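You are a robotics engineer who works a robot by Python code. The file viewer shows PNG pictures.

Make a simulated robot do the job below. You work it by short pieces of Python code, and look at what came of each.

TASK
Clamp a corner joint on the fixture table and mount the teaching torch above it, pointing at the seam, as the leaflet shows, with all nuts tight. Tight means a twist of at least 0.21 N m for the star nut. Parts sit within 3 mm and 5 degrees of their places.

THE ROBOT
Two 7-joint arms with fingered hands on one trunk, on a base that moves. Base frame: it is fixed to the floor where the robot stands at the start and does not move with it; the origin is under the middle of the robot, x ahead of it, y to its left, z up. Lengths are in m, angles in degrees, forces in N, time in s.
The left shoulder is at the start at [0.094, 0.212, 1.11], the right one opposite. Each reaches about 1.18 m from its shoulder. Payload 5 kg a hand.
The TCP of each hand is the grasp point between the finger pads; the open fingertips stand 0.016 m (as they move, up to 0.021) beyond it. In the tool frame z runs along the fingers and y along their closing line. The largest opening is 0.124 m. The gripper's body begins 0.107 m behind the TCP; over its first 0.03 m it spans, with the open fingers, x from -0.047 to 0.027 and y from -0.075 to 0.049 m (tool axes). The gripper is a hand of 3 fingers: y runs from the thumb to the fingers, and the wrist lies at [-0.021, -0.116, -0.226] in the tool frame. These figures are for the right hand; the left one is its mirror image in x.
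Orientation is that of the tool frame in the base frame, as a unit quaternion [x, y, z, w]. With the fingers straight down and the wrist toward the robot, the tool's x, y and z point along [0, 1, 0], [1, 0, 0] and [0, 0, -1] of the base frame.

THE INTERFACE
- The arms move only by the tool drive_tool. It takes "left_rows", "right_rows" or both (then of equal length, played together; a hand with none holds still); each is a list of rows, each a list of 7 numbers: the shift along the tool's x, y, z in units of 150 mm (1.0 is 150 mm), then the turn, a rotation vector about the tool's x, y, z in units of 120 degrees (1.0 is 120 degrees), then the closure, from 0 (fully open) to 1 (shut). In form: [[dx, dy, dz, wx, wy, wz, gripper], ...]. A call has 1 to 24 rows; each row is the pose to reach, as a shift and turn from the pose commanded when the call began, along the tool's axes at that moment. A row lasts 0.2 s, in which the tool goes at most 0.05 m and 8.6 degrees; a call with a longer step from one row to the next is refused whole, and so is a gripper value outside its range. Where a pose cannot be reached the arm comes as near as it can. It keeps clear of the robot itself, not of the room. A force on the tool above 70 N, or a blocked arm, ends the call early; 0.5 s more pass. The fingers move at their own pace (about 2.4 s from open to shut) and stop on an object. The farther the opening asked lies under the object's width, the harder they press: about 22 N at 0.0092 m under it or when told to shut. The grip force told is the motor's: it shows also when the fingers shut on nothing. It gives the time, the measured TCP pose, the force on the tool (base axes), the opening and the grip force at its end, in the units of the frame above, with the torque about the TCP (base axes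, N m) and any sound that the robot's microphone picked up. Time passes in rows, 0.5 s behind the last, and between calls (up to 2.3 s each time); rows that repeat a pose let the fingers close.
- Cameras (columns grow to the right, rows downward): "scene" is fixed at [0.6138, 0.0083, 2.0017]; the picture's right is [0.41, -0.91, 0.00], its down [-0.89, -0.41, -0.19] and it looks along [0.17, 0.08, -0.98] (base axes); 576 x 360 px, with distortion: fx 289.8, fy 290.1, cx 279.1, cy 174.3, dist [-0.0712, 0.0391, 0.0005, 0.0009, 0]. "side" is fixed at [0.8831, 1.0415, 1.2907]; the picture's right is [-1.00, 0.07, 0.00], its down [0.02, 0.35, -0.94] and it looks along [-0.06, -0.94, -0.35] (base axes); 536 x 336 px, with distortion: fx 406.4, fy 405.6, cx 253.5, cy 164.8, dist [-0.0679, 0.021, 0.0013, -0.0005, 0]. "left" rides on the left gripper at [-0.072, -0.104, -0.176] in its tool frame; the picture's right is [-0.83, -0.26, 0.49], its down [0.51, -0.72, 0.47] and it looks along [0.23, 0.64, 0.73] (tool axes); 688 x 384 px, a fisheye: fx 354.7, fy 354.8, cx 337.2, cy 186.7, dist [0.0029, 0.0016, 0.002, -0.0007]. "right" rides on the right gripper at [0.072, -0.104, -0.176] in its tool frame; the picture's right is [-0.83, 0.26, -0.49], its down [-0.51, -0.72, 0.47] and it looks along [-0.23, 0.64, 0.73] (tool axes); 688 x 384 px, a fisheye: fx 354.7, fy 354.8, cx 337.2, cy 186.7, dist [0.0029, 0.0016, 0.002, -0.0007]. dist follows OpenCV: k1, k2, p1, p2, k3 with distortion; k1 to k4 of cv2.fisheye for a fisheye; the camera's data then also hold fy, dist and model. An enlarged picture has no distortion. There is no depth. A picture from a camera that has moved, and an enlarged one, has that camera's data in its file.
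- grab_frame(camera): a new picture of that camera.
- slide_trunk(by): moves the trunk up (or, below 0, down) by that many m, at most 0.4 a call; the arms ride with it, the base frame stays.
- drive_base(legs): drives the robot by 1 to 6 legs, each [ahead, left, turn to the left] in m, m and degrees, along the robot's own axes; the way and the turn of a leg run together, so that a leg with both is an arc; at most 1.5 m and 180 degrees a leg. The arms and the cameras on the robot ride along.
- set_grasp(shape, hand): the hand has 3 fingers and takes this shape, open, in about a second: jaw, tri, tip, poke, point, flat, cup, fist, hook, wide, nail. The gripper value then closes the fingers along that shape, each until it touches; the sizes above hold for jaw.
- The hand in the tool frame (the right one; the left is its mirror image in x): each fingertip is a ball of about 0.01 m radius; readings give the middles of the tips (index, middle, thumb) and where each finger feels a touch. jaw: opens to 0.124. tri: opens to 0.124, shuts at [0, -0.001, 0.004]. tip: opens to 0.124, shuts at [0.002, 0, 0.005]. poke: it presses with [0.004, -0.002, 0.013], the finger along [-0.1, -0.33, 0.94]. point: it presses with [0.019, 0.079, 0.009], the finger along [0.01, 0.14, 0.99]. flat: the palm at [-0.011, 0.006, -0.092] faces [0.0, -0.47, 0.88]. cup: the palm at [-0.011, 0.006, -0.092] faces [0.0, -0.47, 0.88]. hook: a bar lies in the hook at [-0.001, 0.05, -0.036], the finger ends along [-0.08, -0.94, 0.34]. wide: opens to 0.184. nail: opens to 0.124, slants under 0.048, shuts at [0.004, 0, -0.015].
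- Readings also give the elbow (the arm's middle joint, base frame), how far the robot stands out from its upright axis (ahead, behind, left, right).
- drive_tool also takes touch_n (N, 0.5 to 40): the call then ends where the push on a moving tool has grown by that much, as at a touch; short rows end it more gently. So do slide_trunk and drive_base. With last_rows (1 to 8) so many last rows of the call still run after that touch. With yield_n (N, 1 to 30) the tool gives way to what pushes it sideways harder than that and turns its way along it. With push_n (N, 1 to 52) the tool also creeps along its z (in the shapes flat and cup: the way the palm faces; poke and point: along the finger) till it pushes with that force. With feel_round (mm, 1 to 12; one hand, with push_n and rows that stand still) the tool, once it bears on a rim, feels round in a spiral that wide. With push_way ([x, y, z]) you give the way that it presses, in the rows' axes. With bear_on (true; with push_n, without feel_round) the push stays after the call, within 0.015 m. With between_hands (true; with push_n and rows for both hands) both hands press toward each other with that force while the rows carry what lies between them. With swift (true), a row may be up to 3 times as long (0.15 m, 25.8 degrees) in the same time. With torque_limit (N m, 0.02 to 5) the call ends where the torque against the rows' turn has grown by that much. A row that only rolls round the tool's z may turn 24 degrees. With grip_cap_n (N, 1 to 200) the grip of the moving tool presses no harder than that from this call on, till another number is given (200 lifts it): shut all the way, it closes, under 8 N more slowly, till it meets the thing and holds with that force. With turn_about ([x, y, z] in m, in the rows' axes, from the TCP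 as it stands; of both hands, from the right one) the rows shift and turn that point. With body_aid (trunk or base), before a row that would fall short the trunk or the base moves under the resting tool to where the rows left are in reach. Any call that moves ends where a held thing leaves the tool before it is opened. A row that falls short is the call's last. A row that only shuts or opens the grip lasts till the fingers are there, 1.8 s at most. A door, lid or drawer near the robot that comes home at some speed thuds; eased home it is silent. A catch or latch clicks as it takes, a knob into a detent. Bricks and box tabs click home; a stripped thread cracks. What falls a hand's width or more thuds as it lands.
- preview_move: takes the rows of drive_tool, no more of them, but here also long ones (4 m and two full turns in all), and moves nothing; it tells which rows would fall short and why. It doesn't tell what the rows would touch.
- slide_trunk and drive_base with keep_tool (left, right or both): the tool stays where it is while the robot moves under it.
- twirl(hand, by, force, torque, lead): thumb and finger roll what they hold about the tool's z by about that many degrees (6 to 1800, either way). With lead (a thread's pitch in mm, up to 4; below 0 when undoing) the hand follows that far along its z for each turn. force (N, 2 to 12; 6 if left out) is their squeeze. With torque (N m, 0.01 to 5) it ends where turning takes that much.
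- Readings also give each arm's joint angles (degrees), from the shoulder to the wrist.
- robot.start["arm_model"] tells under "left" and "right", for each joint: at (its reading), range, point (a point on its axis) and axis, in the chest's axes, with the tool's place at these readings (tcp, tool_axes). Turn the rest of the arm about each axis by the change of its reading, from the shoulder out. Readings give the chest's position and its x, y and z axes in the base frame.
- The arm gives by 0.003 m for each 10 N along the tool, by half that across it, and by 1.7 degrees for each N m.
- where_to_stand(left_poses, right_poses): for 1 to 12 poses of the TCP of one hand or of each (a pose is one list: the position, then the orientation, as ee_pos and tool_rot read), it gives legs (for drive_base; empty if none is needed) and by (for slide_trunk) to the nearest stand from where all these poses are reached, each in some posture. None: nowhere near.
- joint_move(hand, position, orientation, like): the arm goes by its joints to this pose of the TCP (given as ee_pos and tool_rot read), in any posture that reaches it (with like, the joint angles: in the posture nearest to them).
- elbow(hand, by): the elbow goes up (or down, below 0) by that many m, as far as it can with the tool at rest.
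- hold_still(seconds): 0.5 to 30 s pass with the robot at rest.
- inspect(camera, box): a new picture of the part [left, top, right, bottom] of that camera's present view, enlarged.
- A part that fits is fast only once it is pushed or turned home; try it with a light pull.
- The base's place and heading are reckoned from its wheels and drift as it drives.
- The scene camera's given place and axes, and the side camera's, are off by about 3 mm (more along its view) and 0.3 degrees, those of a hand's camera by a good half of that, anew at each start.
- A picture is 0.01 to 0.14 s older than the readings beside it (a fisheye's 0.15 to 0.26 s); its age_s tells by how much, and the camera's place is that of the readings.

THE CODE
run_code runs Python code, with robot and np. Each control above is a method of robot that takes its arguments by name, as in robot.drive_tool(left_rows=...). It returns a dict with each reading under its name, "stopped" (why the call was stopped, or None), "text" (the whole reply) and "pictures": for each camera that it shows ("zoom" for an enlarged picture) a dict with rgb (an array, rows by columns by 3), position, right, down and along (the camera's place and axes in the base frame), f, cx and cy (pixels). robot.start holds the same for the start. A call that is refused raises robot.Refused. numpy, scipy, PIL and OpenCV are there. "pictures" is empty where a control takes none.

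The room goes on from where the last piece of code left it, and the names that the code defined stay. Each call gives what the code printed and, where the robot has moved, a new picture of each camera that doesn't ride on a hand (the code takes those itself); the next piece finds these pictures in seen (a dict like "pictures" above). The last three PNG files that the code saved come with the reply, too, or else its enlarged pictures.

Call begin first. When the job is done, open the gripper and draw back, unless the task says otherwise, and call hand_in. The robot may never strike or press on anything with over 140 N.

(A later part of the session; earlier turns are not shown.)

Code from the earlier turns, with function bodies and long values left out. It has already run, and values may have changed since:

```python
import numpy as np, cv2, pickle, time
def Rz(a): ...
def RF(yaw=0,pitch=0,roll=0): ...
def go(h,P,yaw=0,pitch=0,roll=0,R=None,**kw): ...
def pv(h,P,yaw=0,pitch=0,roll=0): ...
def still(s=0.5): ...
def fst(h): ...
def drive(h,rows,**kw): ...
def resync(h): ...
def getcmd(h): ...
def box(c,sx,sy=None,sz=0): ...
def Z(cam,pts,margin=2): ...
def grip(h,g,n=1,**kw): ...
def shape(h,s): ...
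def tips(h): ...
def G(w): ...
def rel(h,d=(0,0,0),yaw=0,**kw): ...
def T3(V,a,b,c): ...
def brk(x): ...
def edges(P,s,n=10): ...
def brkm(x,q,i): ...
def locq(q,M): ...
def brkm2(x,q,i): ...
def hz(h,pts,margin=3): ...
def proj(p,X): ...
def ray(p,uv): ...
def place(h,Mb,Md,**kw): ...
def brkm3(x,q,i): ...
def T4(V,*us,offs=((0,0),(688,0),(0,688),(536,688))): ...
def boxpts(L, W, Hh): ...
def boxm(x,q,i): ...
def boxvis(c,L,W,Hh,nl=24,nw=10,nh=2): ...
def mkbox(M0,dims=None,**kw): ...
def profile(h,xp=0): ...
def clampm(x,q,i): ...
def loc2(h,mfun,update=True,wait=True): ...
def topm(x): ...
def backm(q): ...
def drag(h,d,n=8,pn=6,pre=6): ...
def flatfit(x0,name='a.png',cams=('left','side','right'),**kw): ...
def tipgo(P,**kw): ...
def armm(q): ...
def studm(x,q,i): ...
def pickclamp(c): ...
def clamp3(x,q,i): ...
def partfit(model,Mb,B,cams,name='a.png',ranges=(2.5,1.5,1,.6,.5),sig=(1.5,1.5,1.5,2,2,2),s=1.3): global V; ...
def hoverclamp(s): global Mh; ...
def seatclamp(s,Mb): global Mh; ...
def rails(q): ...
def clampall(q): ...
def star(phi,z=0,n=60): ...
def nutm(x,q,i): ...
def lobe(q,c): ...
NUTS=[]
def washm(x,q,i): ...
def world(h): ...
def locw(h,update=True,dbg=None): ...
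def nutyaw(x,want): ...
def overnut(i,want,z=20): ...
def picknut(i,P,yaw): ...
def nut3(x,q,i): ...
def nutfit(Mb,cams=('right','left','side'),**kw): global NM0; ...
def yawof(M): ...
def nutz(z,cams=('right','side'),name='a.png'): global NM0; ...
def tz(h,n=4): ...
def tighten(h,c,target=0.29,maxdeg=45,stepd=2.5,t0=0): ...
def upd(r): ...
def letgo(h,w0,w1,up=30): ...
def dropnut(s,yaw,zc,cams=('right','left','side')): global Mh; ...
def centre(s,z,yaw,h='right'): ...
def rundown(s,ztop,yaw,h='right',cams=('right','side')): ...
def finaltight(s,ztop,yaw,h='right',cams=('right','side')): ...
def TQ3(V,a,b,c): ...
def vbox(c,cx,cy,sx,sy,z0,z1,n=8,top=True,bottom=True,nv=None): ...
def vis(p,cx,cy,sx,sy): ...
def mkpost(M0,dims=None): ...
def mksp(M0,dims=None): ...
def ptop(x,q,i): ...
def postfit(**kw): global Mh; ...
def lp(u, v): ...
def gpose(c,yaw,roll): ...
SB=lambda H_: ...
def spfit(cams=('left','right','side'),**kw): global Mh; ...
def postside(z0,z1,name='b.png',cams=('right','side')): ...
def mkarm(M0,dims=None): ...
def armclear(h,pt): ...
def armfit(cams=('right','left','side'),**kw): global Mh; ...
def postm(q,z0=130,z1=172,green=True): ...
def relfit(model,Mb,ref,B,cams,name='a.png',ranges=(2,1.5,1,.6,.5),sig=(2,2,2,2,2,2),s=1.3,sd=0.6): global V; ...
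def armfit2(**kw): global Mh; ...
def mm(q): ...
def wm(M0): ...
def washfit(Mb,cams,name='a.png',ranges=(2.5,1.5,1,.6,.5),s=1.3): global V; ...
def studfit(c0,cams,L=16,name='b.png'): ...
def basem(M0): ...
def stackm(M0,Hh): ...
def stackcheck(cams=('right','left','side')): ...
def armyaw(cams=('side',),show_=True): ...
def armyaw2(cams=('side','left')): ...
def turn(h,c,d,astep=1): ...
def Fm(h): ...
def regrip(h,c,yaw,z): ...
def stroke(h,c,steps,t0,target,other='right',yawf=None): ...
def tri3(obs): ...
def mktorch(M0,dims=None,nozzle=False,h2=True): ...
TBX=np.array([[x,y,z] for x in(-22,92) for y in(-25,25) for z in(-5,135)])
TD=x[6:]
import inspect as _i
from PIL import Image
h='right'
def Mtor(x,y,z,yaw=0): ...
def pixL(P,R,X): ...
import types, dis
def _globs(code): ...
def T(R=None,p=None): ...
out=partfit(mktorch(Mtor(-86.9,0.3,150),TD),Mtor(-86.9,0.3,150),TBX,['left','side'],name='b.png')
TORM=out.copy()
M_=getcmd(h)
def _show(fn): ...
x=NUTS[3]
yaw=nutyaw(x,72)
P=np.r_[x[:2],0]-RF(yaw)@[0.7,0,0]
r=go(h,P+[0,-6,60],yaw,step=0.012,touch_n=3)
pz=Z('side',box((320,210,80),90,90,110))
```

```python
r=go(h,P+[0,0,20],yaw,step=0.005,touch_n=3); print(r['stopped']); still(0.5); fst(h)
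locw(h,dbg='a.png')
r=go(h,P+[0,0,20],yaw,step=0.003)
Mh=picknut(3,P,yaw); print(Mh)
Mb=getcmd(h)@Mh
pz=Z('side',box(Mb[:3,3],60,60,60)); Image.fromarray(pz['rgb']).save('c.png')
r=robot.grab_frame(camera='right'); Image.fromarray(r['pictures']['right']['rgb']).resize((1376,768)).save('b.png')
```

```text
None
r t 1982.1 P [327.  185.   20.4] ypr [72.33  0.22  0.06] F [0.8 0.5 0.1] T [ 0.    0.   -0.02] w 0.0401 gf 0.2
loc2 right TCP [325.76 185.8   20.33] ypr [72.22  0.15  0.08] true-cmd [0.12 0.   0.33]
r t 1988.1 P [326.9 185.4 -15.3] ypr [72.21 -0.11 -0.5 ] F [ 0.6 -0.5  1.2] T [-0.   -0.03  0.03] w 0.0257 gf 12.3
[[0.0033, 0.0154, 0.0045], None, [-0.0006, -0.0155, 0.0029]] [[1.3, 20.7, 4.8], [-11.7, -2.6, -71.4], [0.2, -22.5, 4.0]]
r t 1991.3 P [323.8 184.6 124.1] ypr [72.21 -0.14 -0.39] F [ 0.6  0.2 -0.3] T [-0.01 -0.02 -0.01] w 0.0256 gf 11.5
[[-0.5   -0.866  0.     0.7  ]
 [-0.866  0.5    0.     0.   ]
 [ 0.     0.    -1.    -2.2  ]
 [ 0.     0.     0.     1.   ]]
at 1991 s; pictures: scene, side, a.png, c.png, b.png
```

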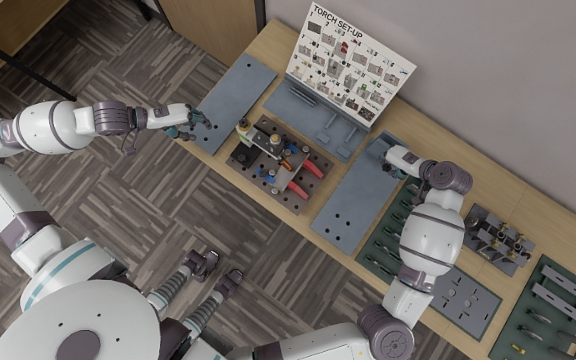

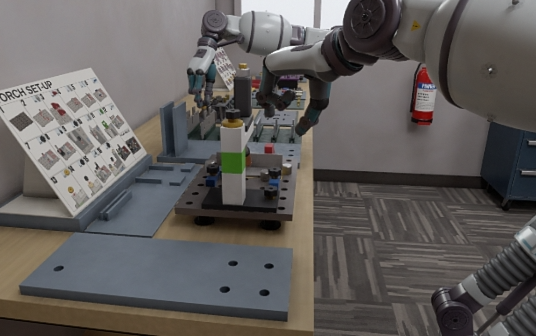

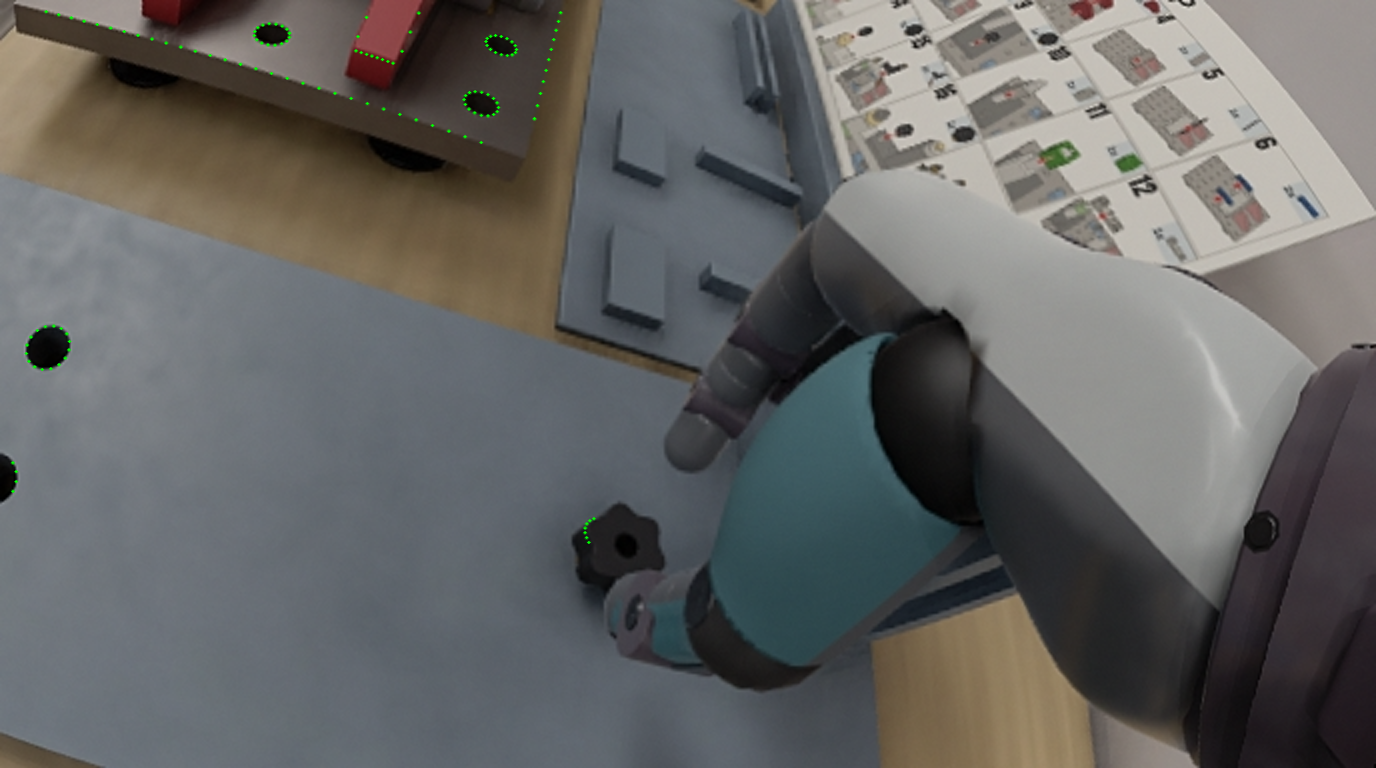

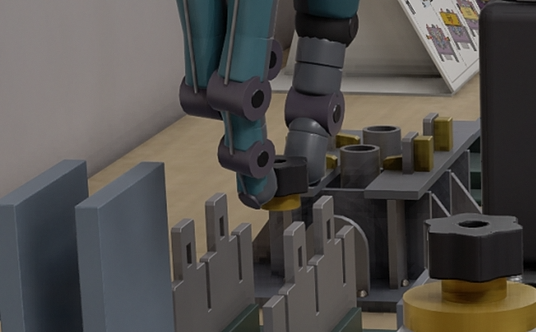

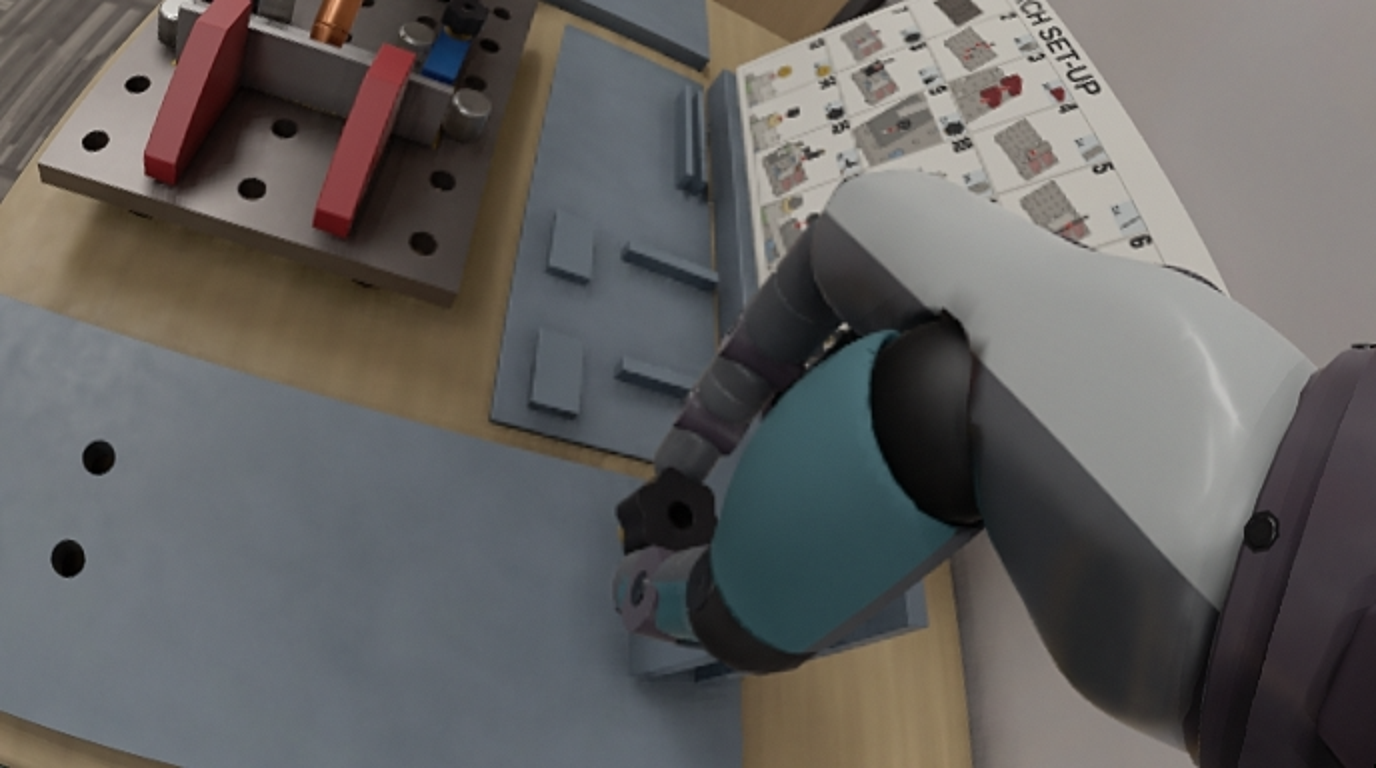

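```python
r=go('left',(-270,-112,215),-25,20,-15); print(r['stopped'])
r=go(h,(300,150,260),60,step=0.025); print(r['stopped'])
r=go(h,(100,20,350),12,step=0.025,astep=6); print(r['stopped'])
r=go(h,(-93,0,350),12,step=0.025); print(r['stopped'])
r=go(h,(-93,0,260),12,step=0.006,touch_n=3); print(r['stopped']); still(0.5); fst(h); print(tips(h))
locw('left',dbg='a.png')
r=robot.grab_frame(camera='right'); Image.fromarray(r['pictures']['right']['rgb']).resize((1376,768)).save('b.png')
pz=Z('scene',box((-70,0,250),90,90,80)); Image.fromarray(pz['rgb']).save('c.png')
```

```text
None
None
None
WARN cmd-meas [ 3.5 -3.   2. ]
None
None
r t 2005.1 P [-94.7  -1.1 257.6] ypr [12.1   0.16 -0.33] F [0.2 0.4 0.1] T [ 0.02 -0.01  0.02] w 0.025 gf 12.1
[[1.8, 22.2, 5.5], [-11.7, -2.6, -71.4], [1.6, -22.8, 3.6]]
loc2 left TCP [-270.53 -112.27  215.91] ypr [-24.93  20.05 -15.09] true-cmd [-0.53 -0.27  0.91]
at 2006 s; pictures: scene, side, a.png, b.png, c.png
```

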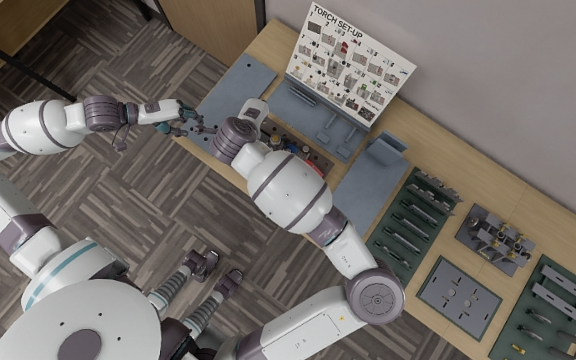

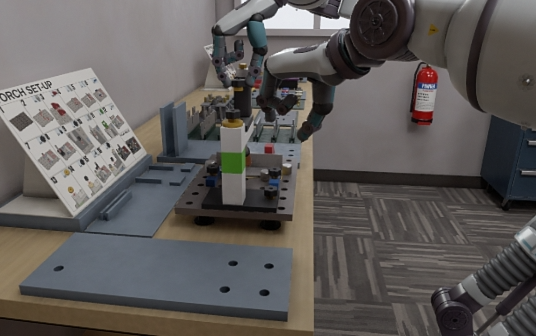

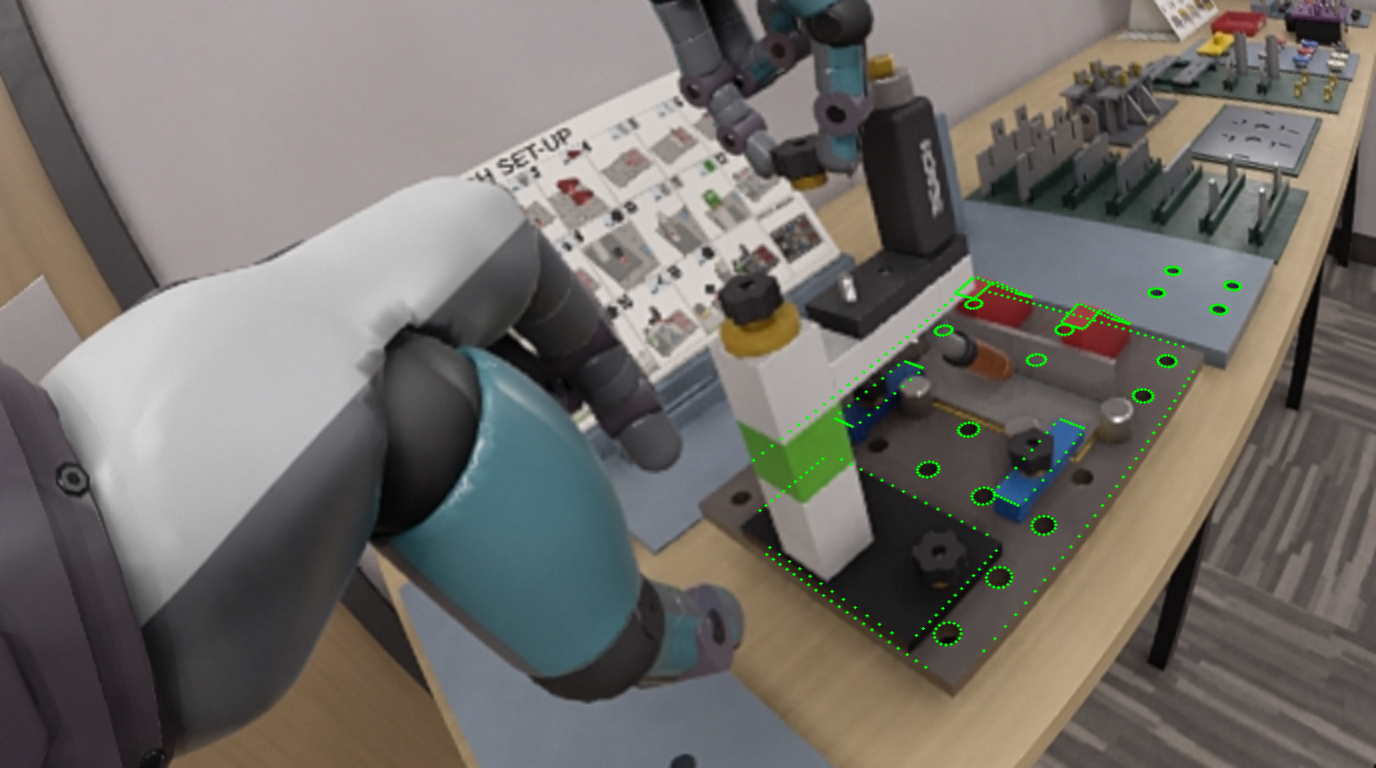

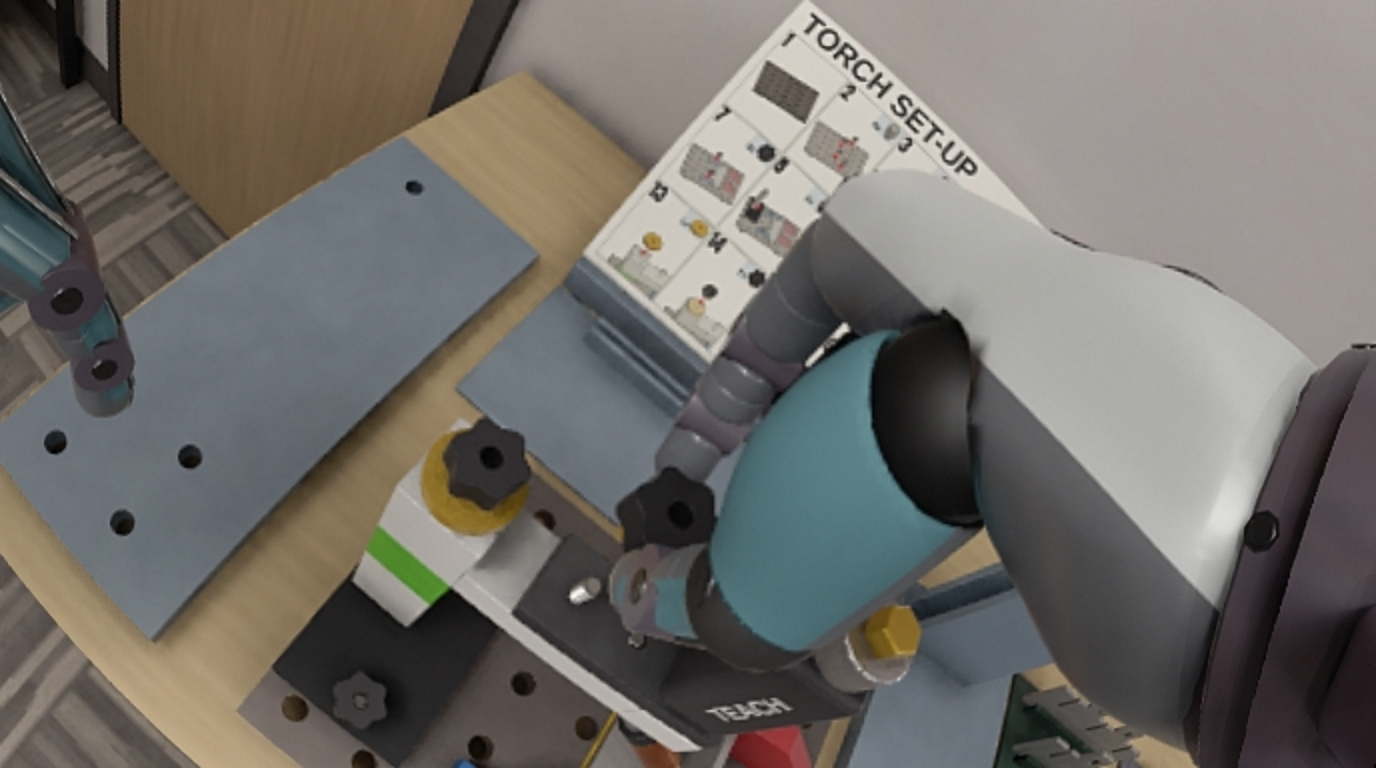

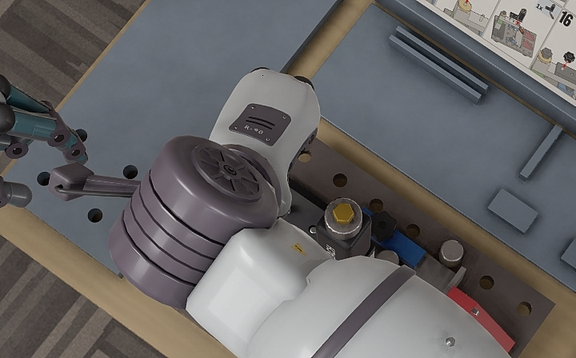

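```python
print(armclear(h,np.array([-19,0,281.])))
still(0.5); resync(h)
locw(h)
r=go(h,(-87.2+0.7,0.45,215),12,step=0.004,touch_n=2.5); print(r['stopped']); still(0.5); fst(h); print(Fm(h))
locw(h)
print(armclear(h,np.array([-19,0,281.])))
Mb=getcmd(h)@Mh; print(Mb[:3,3])
try:
    sf=studfit(np.array([-87.2,0.3,179]),['left','right'],L=12,name='b.png'); print(sf)
except Exception as e: print('ERR',repr(e))
nf=nutfit(Mb,['left','side','right']); print(nf)
```

```text
(array([ -48., -109.,  486.]), array([ 384., -189.,  442.]), 29, 232)
loc2 right TCP [-94.57  -1.56 257.74] ypr [12.07  0.11 -0.31] true-cmd [ 0.03 -0.41  0.09]
None
r t 2009.9 P [-85.3   0.5 215.4] ypr [12.1   0.16 -0.33] F [ 0.8 -0.5  0.2] T [-0.01  0.03 -0.02] w 0.0272 gf 11.8
[-0.2 -0.3  0.2]
loc2 right TCP [-85.34   0.65 214.18] ypr [12.06  0.05 -0.18] true-cmd [ 1.16  0.2  -0.82]
(array([ -41., -109.,  440.]), array([ 395., -187.,  420.]), 10, 194)
[-86.0357   0.4995 216.3778]
fit [-86.71   1.02 178.13] sd [0.04 0.07 0.06] inl ['0.95', '0.82']
[-86.7115   1.0208 178.1278]
fit [-84.69   0.38 216.38  -1.62   0.21 -44.36] sd [0.04 0.04 0.03 0.12 0.14 0.3 ] inl ['0.64', '0.71', '0.71']
axis tilt [0.79 1.38] bottom [-84.99  -0.15 194.39]
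[[  0.7149   0.699    0.0138 -84.6896]
 [ -0.6991   0.7146   0.0241   0.379 ]
 [  0.0071  -0.0269   0.9996 216.3828]
 [  0.       0.       0.       1.    ]]
at 2010 s; pictures: scene, side, b.png, a.png
```

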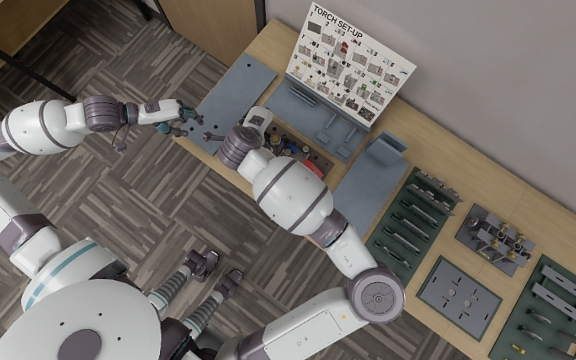

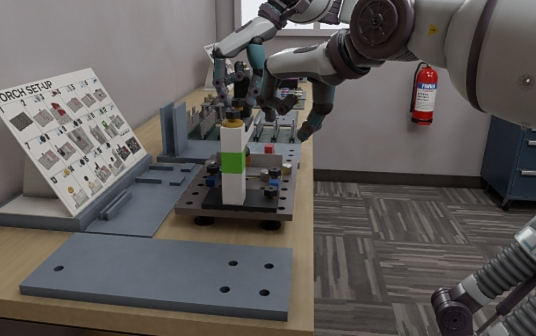

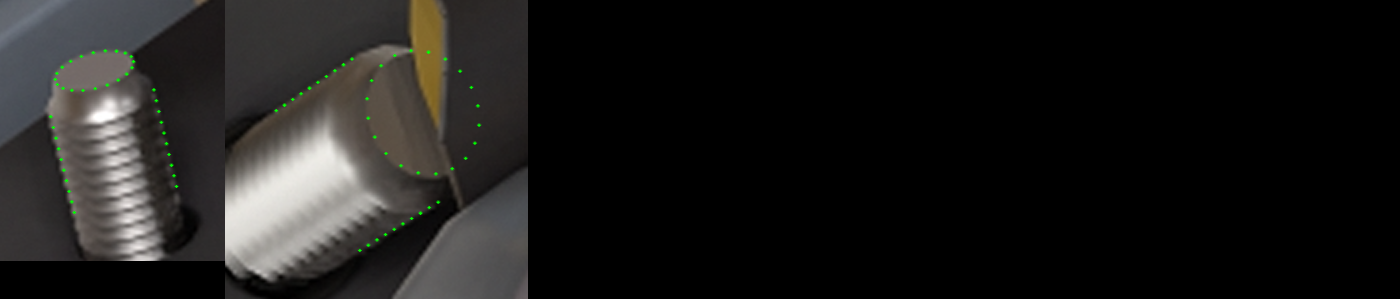

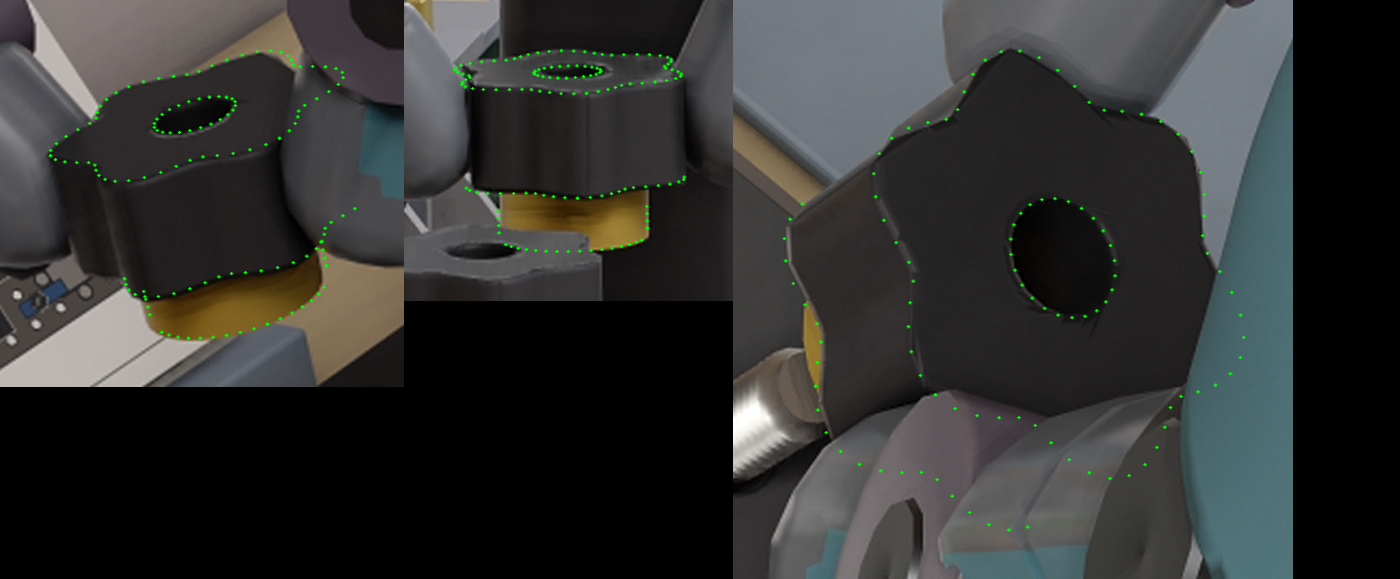

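```python
Mh=np.linalg.inv(getcmd(h))@nf
def nutgoal(Mb,x,y,ztop):
    yw=np.degrees(np.arctan2(Mb[1,0],Mb[0,0])); return T(Rz(yw),[x,y,ztop])
r=place(h,nf,nutgoal(nf,-87.0,0.6,206),step=0.002,touch_n=2.5); print(r['stopped']); still(0.7); fst(h)
locw(h)
Mb=getcmd(h)@Mh; print(Mb[:3,3])
sf=studfit(np.array([-87.0,0.6,178.5]),['left','right'],L=12,name='b.png'); print(sf)
nf1=nutfit(Mb,['left','right'])
nf=nutfit(Mb,['left','side'],name='a.png')
am=partfit(mktorch(TORM,TD),TORM,TBX,['left','side'],name='c.png')
```

```text
None
r t 2012.7 P [-88.3   0.5 203.6] ypr [12.11  1.05 -1.06] F [ 0.1 -0.8  0.5] T [-0.01 -0.   -0.01] w 0.0272 gf 12.0
loc2 right TCP [-87.79  -0.13 203.94] ypr [12.11  1.03 -0.95] true-cmd [-0.16 -1.05  0.14]
[-87.1541  -0.4395 206.1406]
fit [-87.     0.83 178.29] sd [0.08 0.12 0.1 ] inl ['0.80', '0.47']
[-86.9981   0.83   178.288 ]
fit [-87.2   -0.27 206.    -0.15   0.29 -44.78] sd [0.04 0.06 0.04 0.15 0.21 0.37] inl ['0.66', '0.66']
axis tilt [0.32 0.03] bottom [-87.32  -0.28 184.  ]
fit [-88.05  -1.2  206.57   0.59   0.95 -42.03] sd [0.07 0.05 0.03 0.13 0.12 0.49] inl ['0.78', '0.72']
axis tilt [ 0.66 -0.87] bottom [-88.3   -0.86 184.57]
fit [-87.63  -0.61 151.02  -0.61  -0.22   0.62] sd [0.12 0.09 0.08 0.06 0.08 0.09] inl ['0.62', '0.51']
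at 2013 s; pictures: scene, side, b.png, a.png, c.png
```

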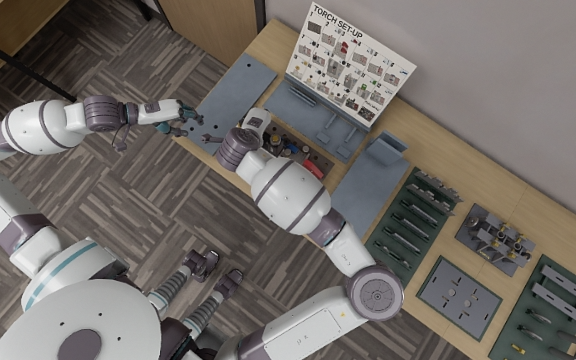

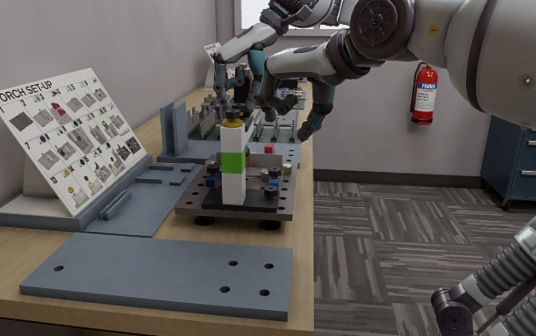

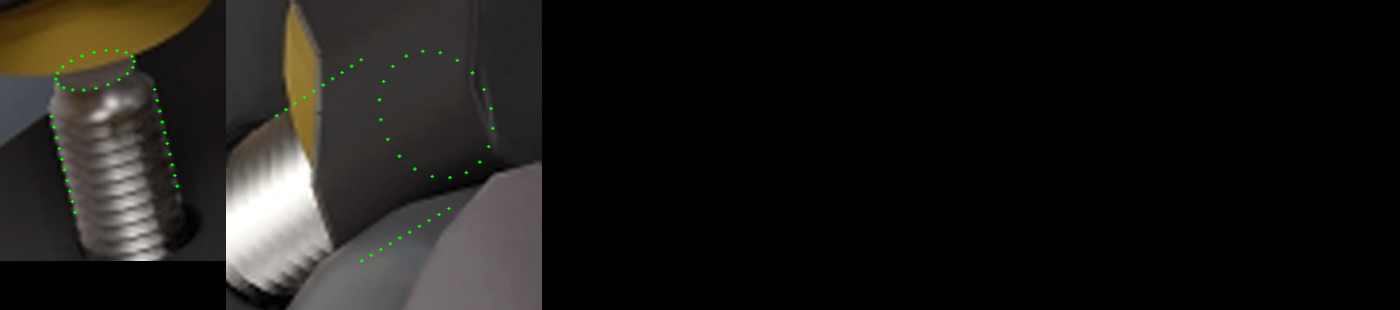

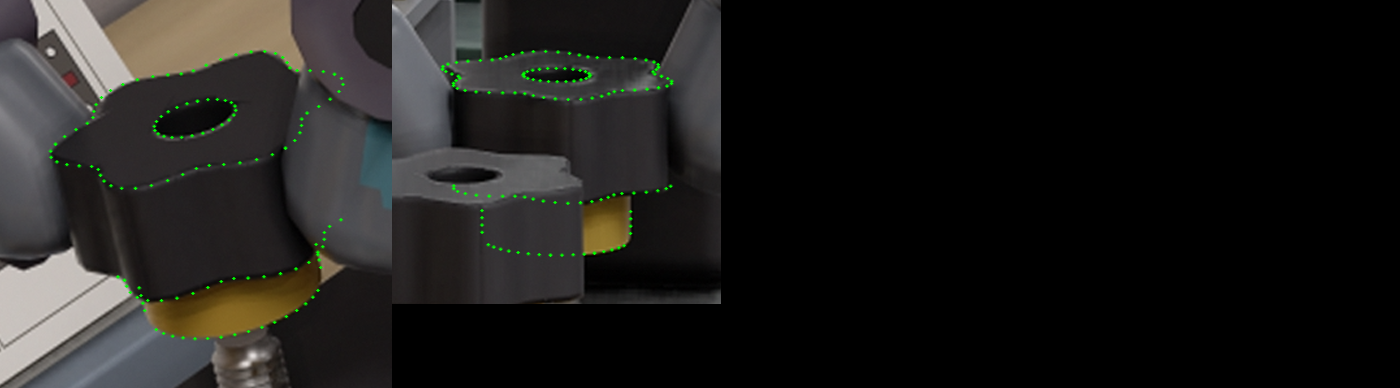

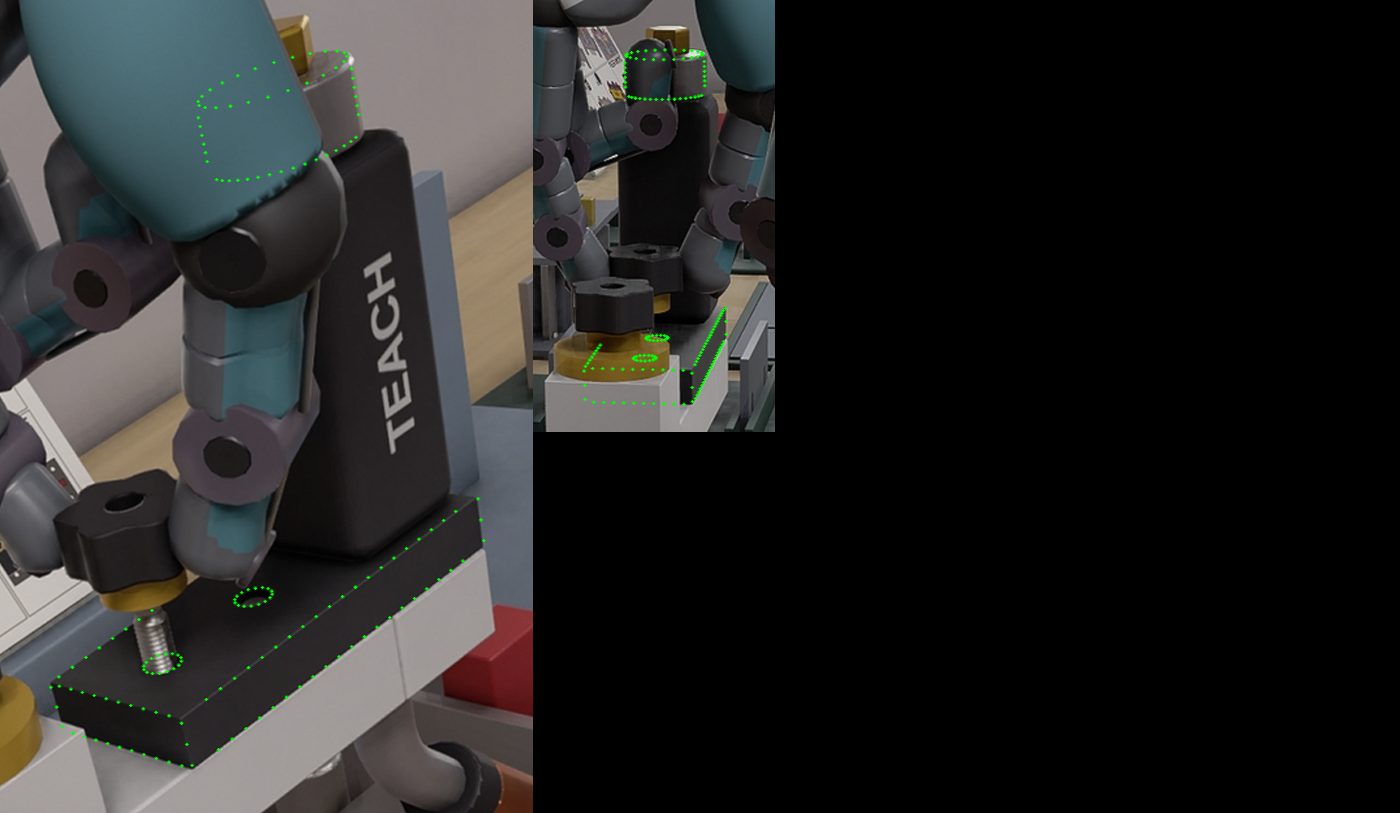

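```python
r=rel(h,(0.5,0.9,-2.5),step=0.001); still(0.7)
Mb=getcmd(h)@Mh
nf=nutfit(Mb,['left','side'],name='a.png')
r=rel(h,(0,0,-17),step=0.001,touch_n=2.5); print(r['stopped']); still(0.7); fst(h); print(Fm(h))
Mb=getcmd(h)@Mh; print(Mb[:3,3])
pz=Z('left',box((-87,0,185),35,35,30)); Image.fromarray(pz['rgb']).save('c.png')
nf=nutfit(Mb,['left','side'],name='b.png')
```

```text
fit [-87.94   0.15 204.31   0.24   0.87 -44.99] sd [0.08 0.05 0.03 0.11 0.12 0.43] inl ['0.69', '0.69']
axis tilt [ 0.69 -0.54] bottom [-88.21   0.36 182.31]
STOP stopped in row 17 (right hand): the force on the tool changed by as much as was asked; the commanded pose now lies on the row's line, as far along as the tool got
stopped in row 17 (right hand): the force on the tool changed by as much as was asked; the commanded pose now lies on the row's line, as far along as the tool got
r t 2019.3 P [-88.    0.9 189. ] ypr [12.11  1.05 -1.06] F [-0.2 -1.1  1. ] T [ 0.   -0.01  0.01] w 0.0244 gf 11.4
[ 0.  -0.3  0.9]
[-87.3179   0.4709 191.2493]
fit [-87.89  -0.29 190.64  -0.79   1.29 -43.62] sd [0.08 0.08 0.05 0.14 0.16 0.44] inl ['0.73', '0.45']
axis tilt [1.45 0.25] bottom [-88.45  -0.39 168.65]
at 2019 s; pictures: scene, side, a.png, c.png, b.png
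```

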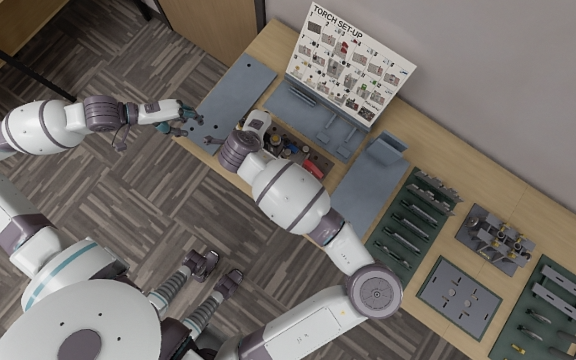

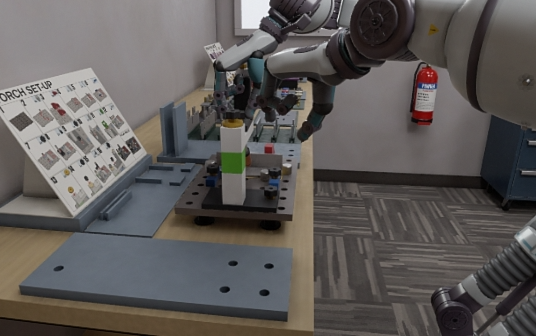

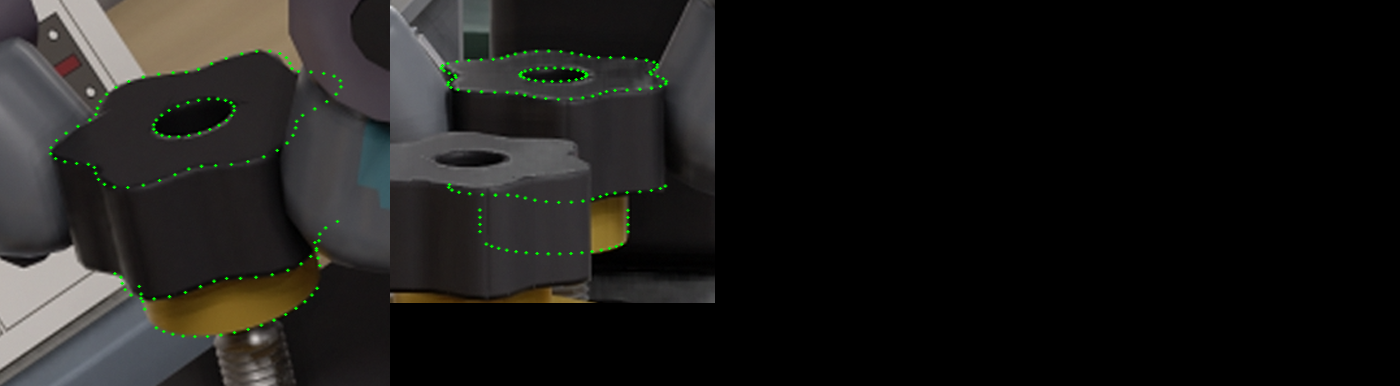

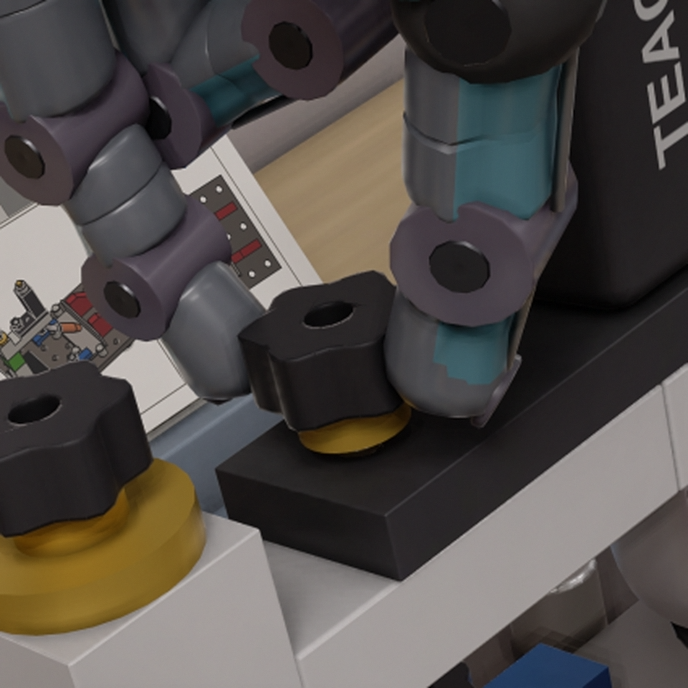

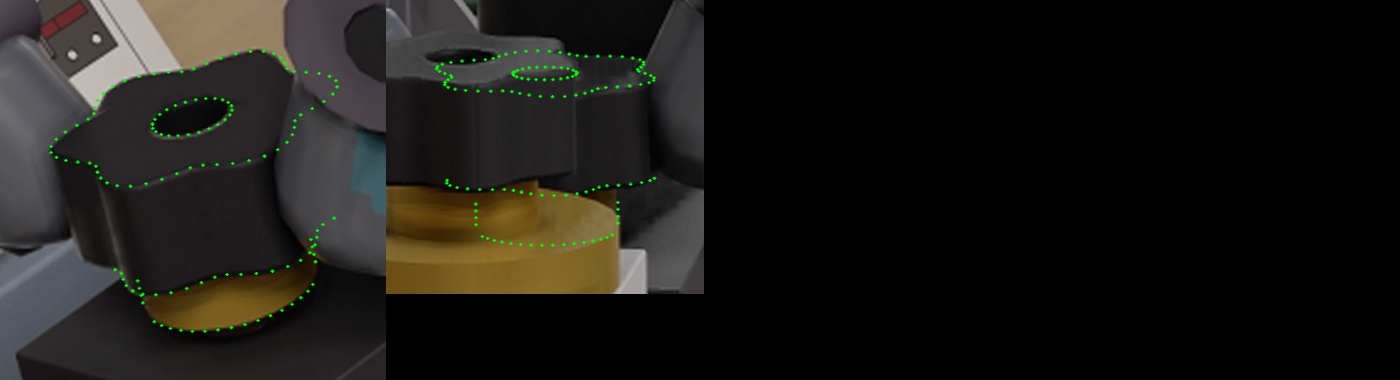

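```python
drive(h,[[0,0,0,0,0,0,G(w)] for w in (26,28,31,35,40,42)]); still(0.5); resync(h); fst(h); print(Fm(h))
SC=np.array([-87.0,0.6])
def npose(yaw,ztop,roll=-7):
    R_=RF(yaw,0,roll); return np.r_[SC,ztop-6.5]-R_@[0.8,-0.6,4.5],R_
P_,R_=npose(12,190.0); r=go(h,P_,R=R_,step=0.002,astep=1.5,touch_n=3); print(r['stopped']); still(0.5); print(Fm(h))
P_,R_=npose(42,190.0); r=go(h,P_,R=R_,step=0.002,astep=2,touch_n=3); print(r['stopped']); still(0.5); fst(h); print(Fm(h))
pz=Z('left',box((-70,0,225),70,50,70)); Image.fromarray(pz['rgb']).save('a.png')
r=robot.grab_frame(camera='right'); Image.fromarray(r['pictures']['right']['rgb']).resize((1376,768)).save('b.png')
P_,R_=npose(12,190.0); r=go(h,P_,R=R_,step=0.002,astep=4)
P_,R_=npose(-18,190.0); r=go(h,P_,R=R_,step=0.002,astep=2,touch_n=3); print(r['stopped']); still(0.5); fst(h); print(Fm(h))
r=robot.grab_frame(camera='right'); Image.fromarray(r['pictures']['right']['rgb']).resize((1376,768)).save('c.png')
```

```text
r t 2022.3 P [-88.    0.4 188.2] ypr [12.11  1.05 -1.06] F [ 0.1 -0.7 -0.6] T [ 0.02 -0.01  0.04] w 0.0411 gf 0.0
[ 0.1 -0.2  0.1]
None
[-0.1 -0.3 -0.1]
None
r t 2028.7 P [-86.8   2.6 188.1] ypr [41.95  0.13 -7.18] F [-1.1 -0.2 -0.1] T [-0.   -0.03 -0.01] w 0.0411 gf 0.0
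[-0.1 -0.   0.3]
None
r t 2034.9 P [-86.4   2.4 188.4] ypr [-17.93  -0.11  -6.98] F [-0.7  0.4 -0.2] T [-0.01  0.01  0.  ] w 0.0411 gf 0.1
[-0.3 -0.2  0.1]
at 2035 s; pictures: scene, side, a.png, b.png, c.png
```

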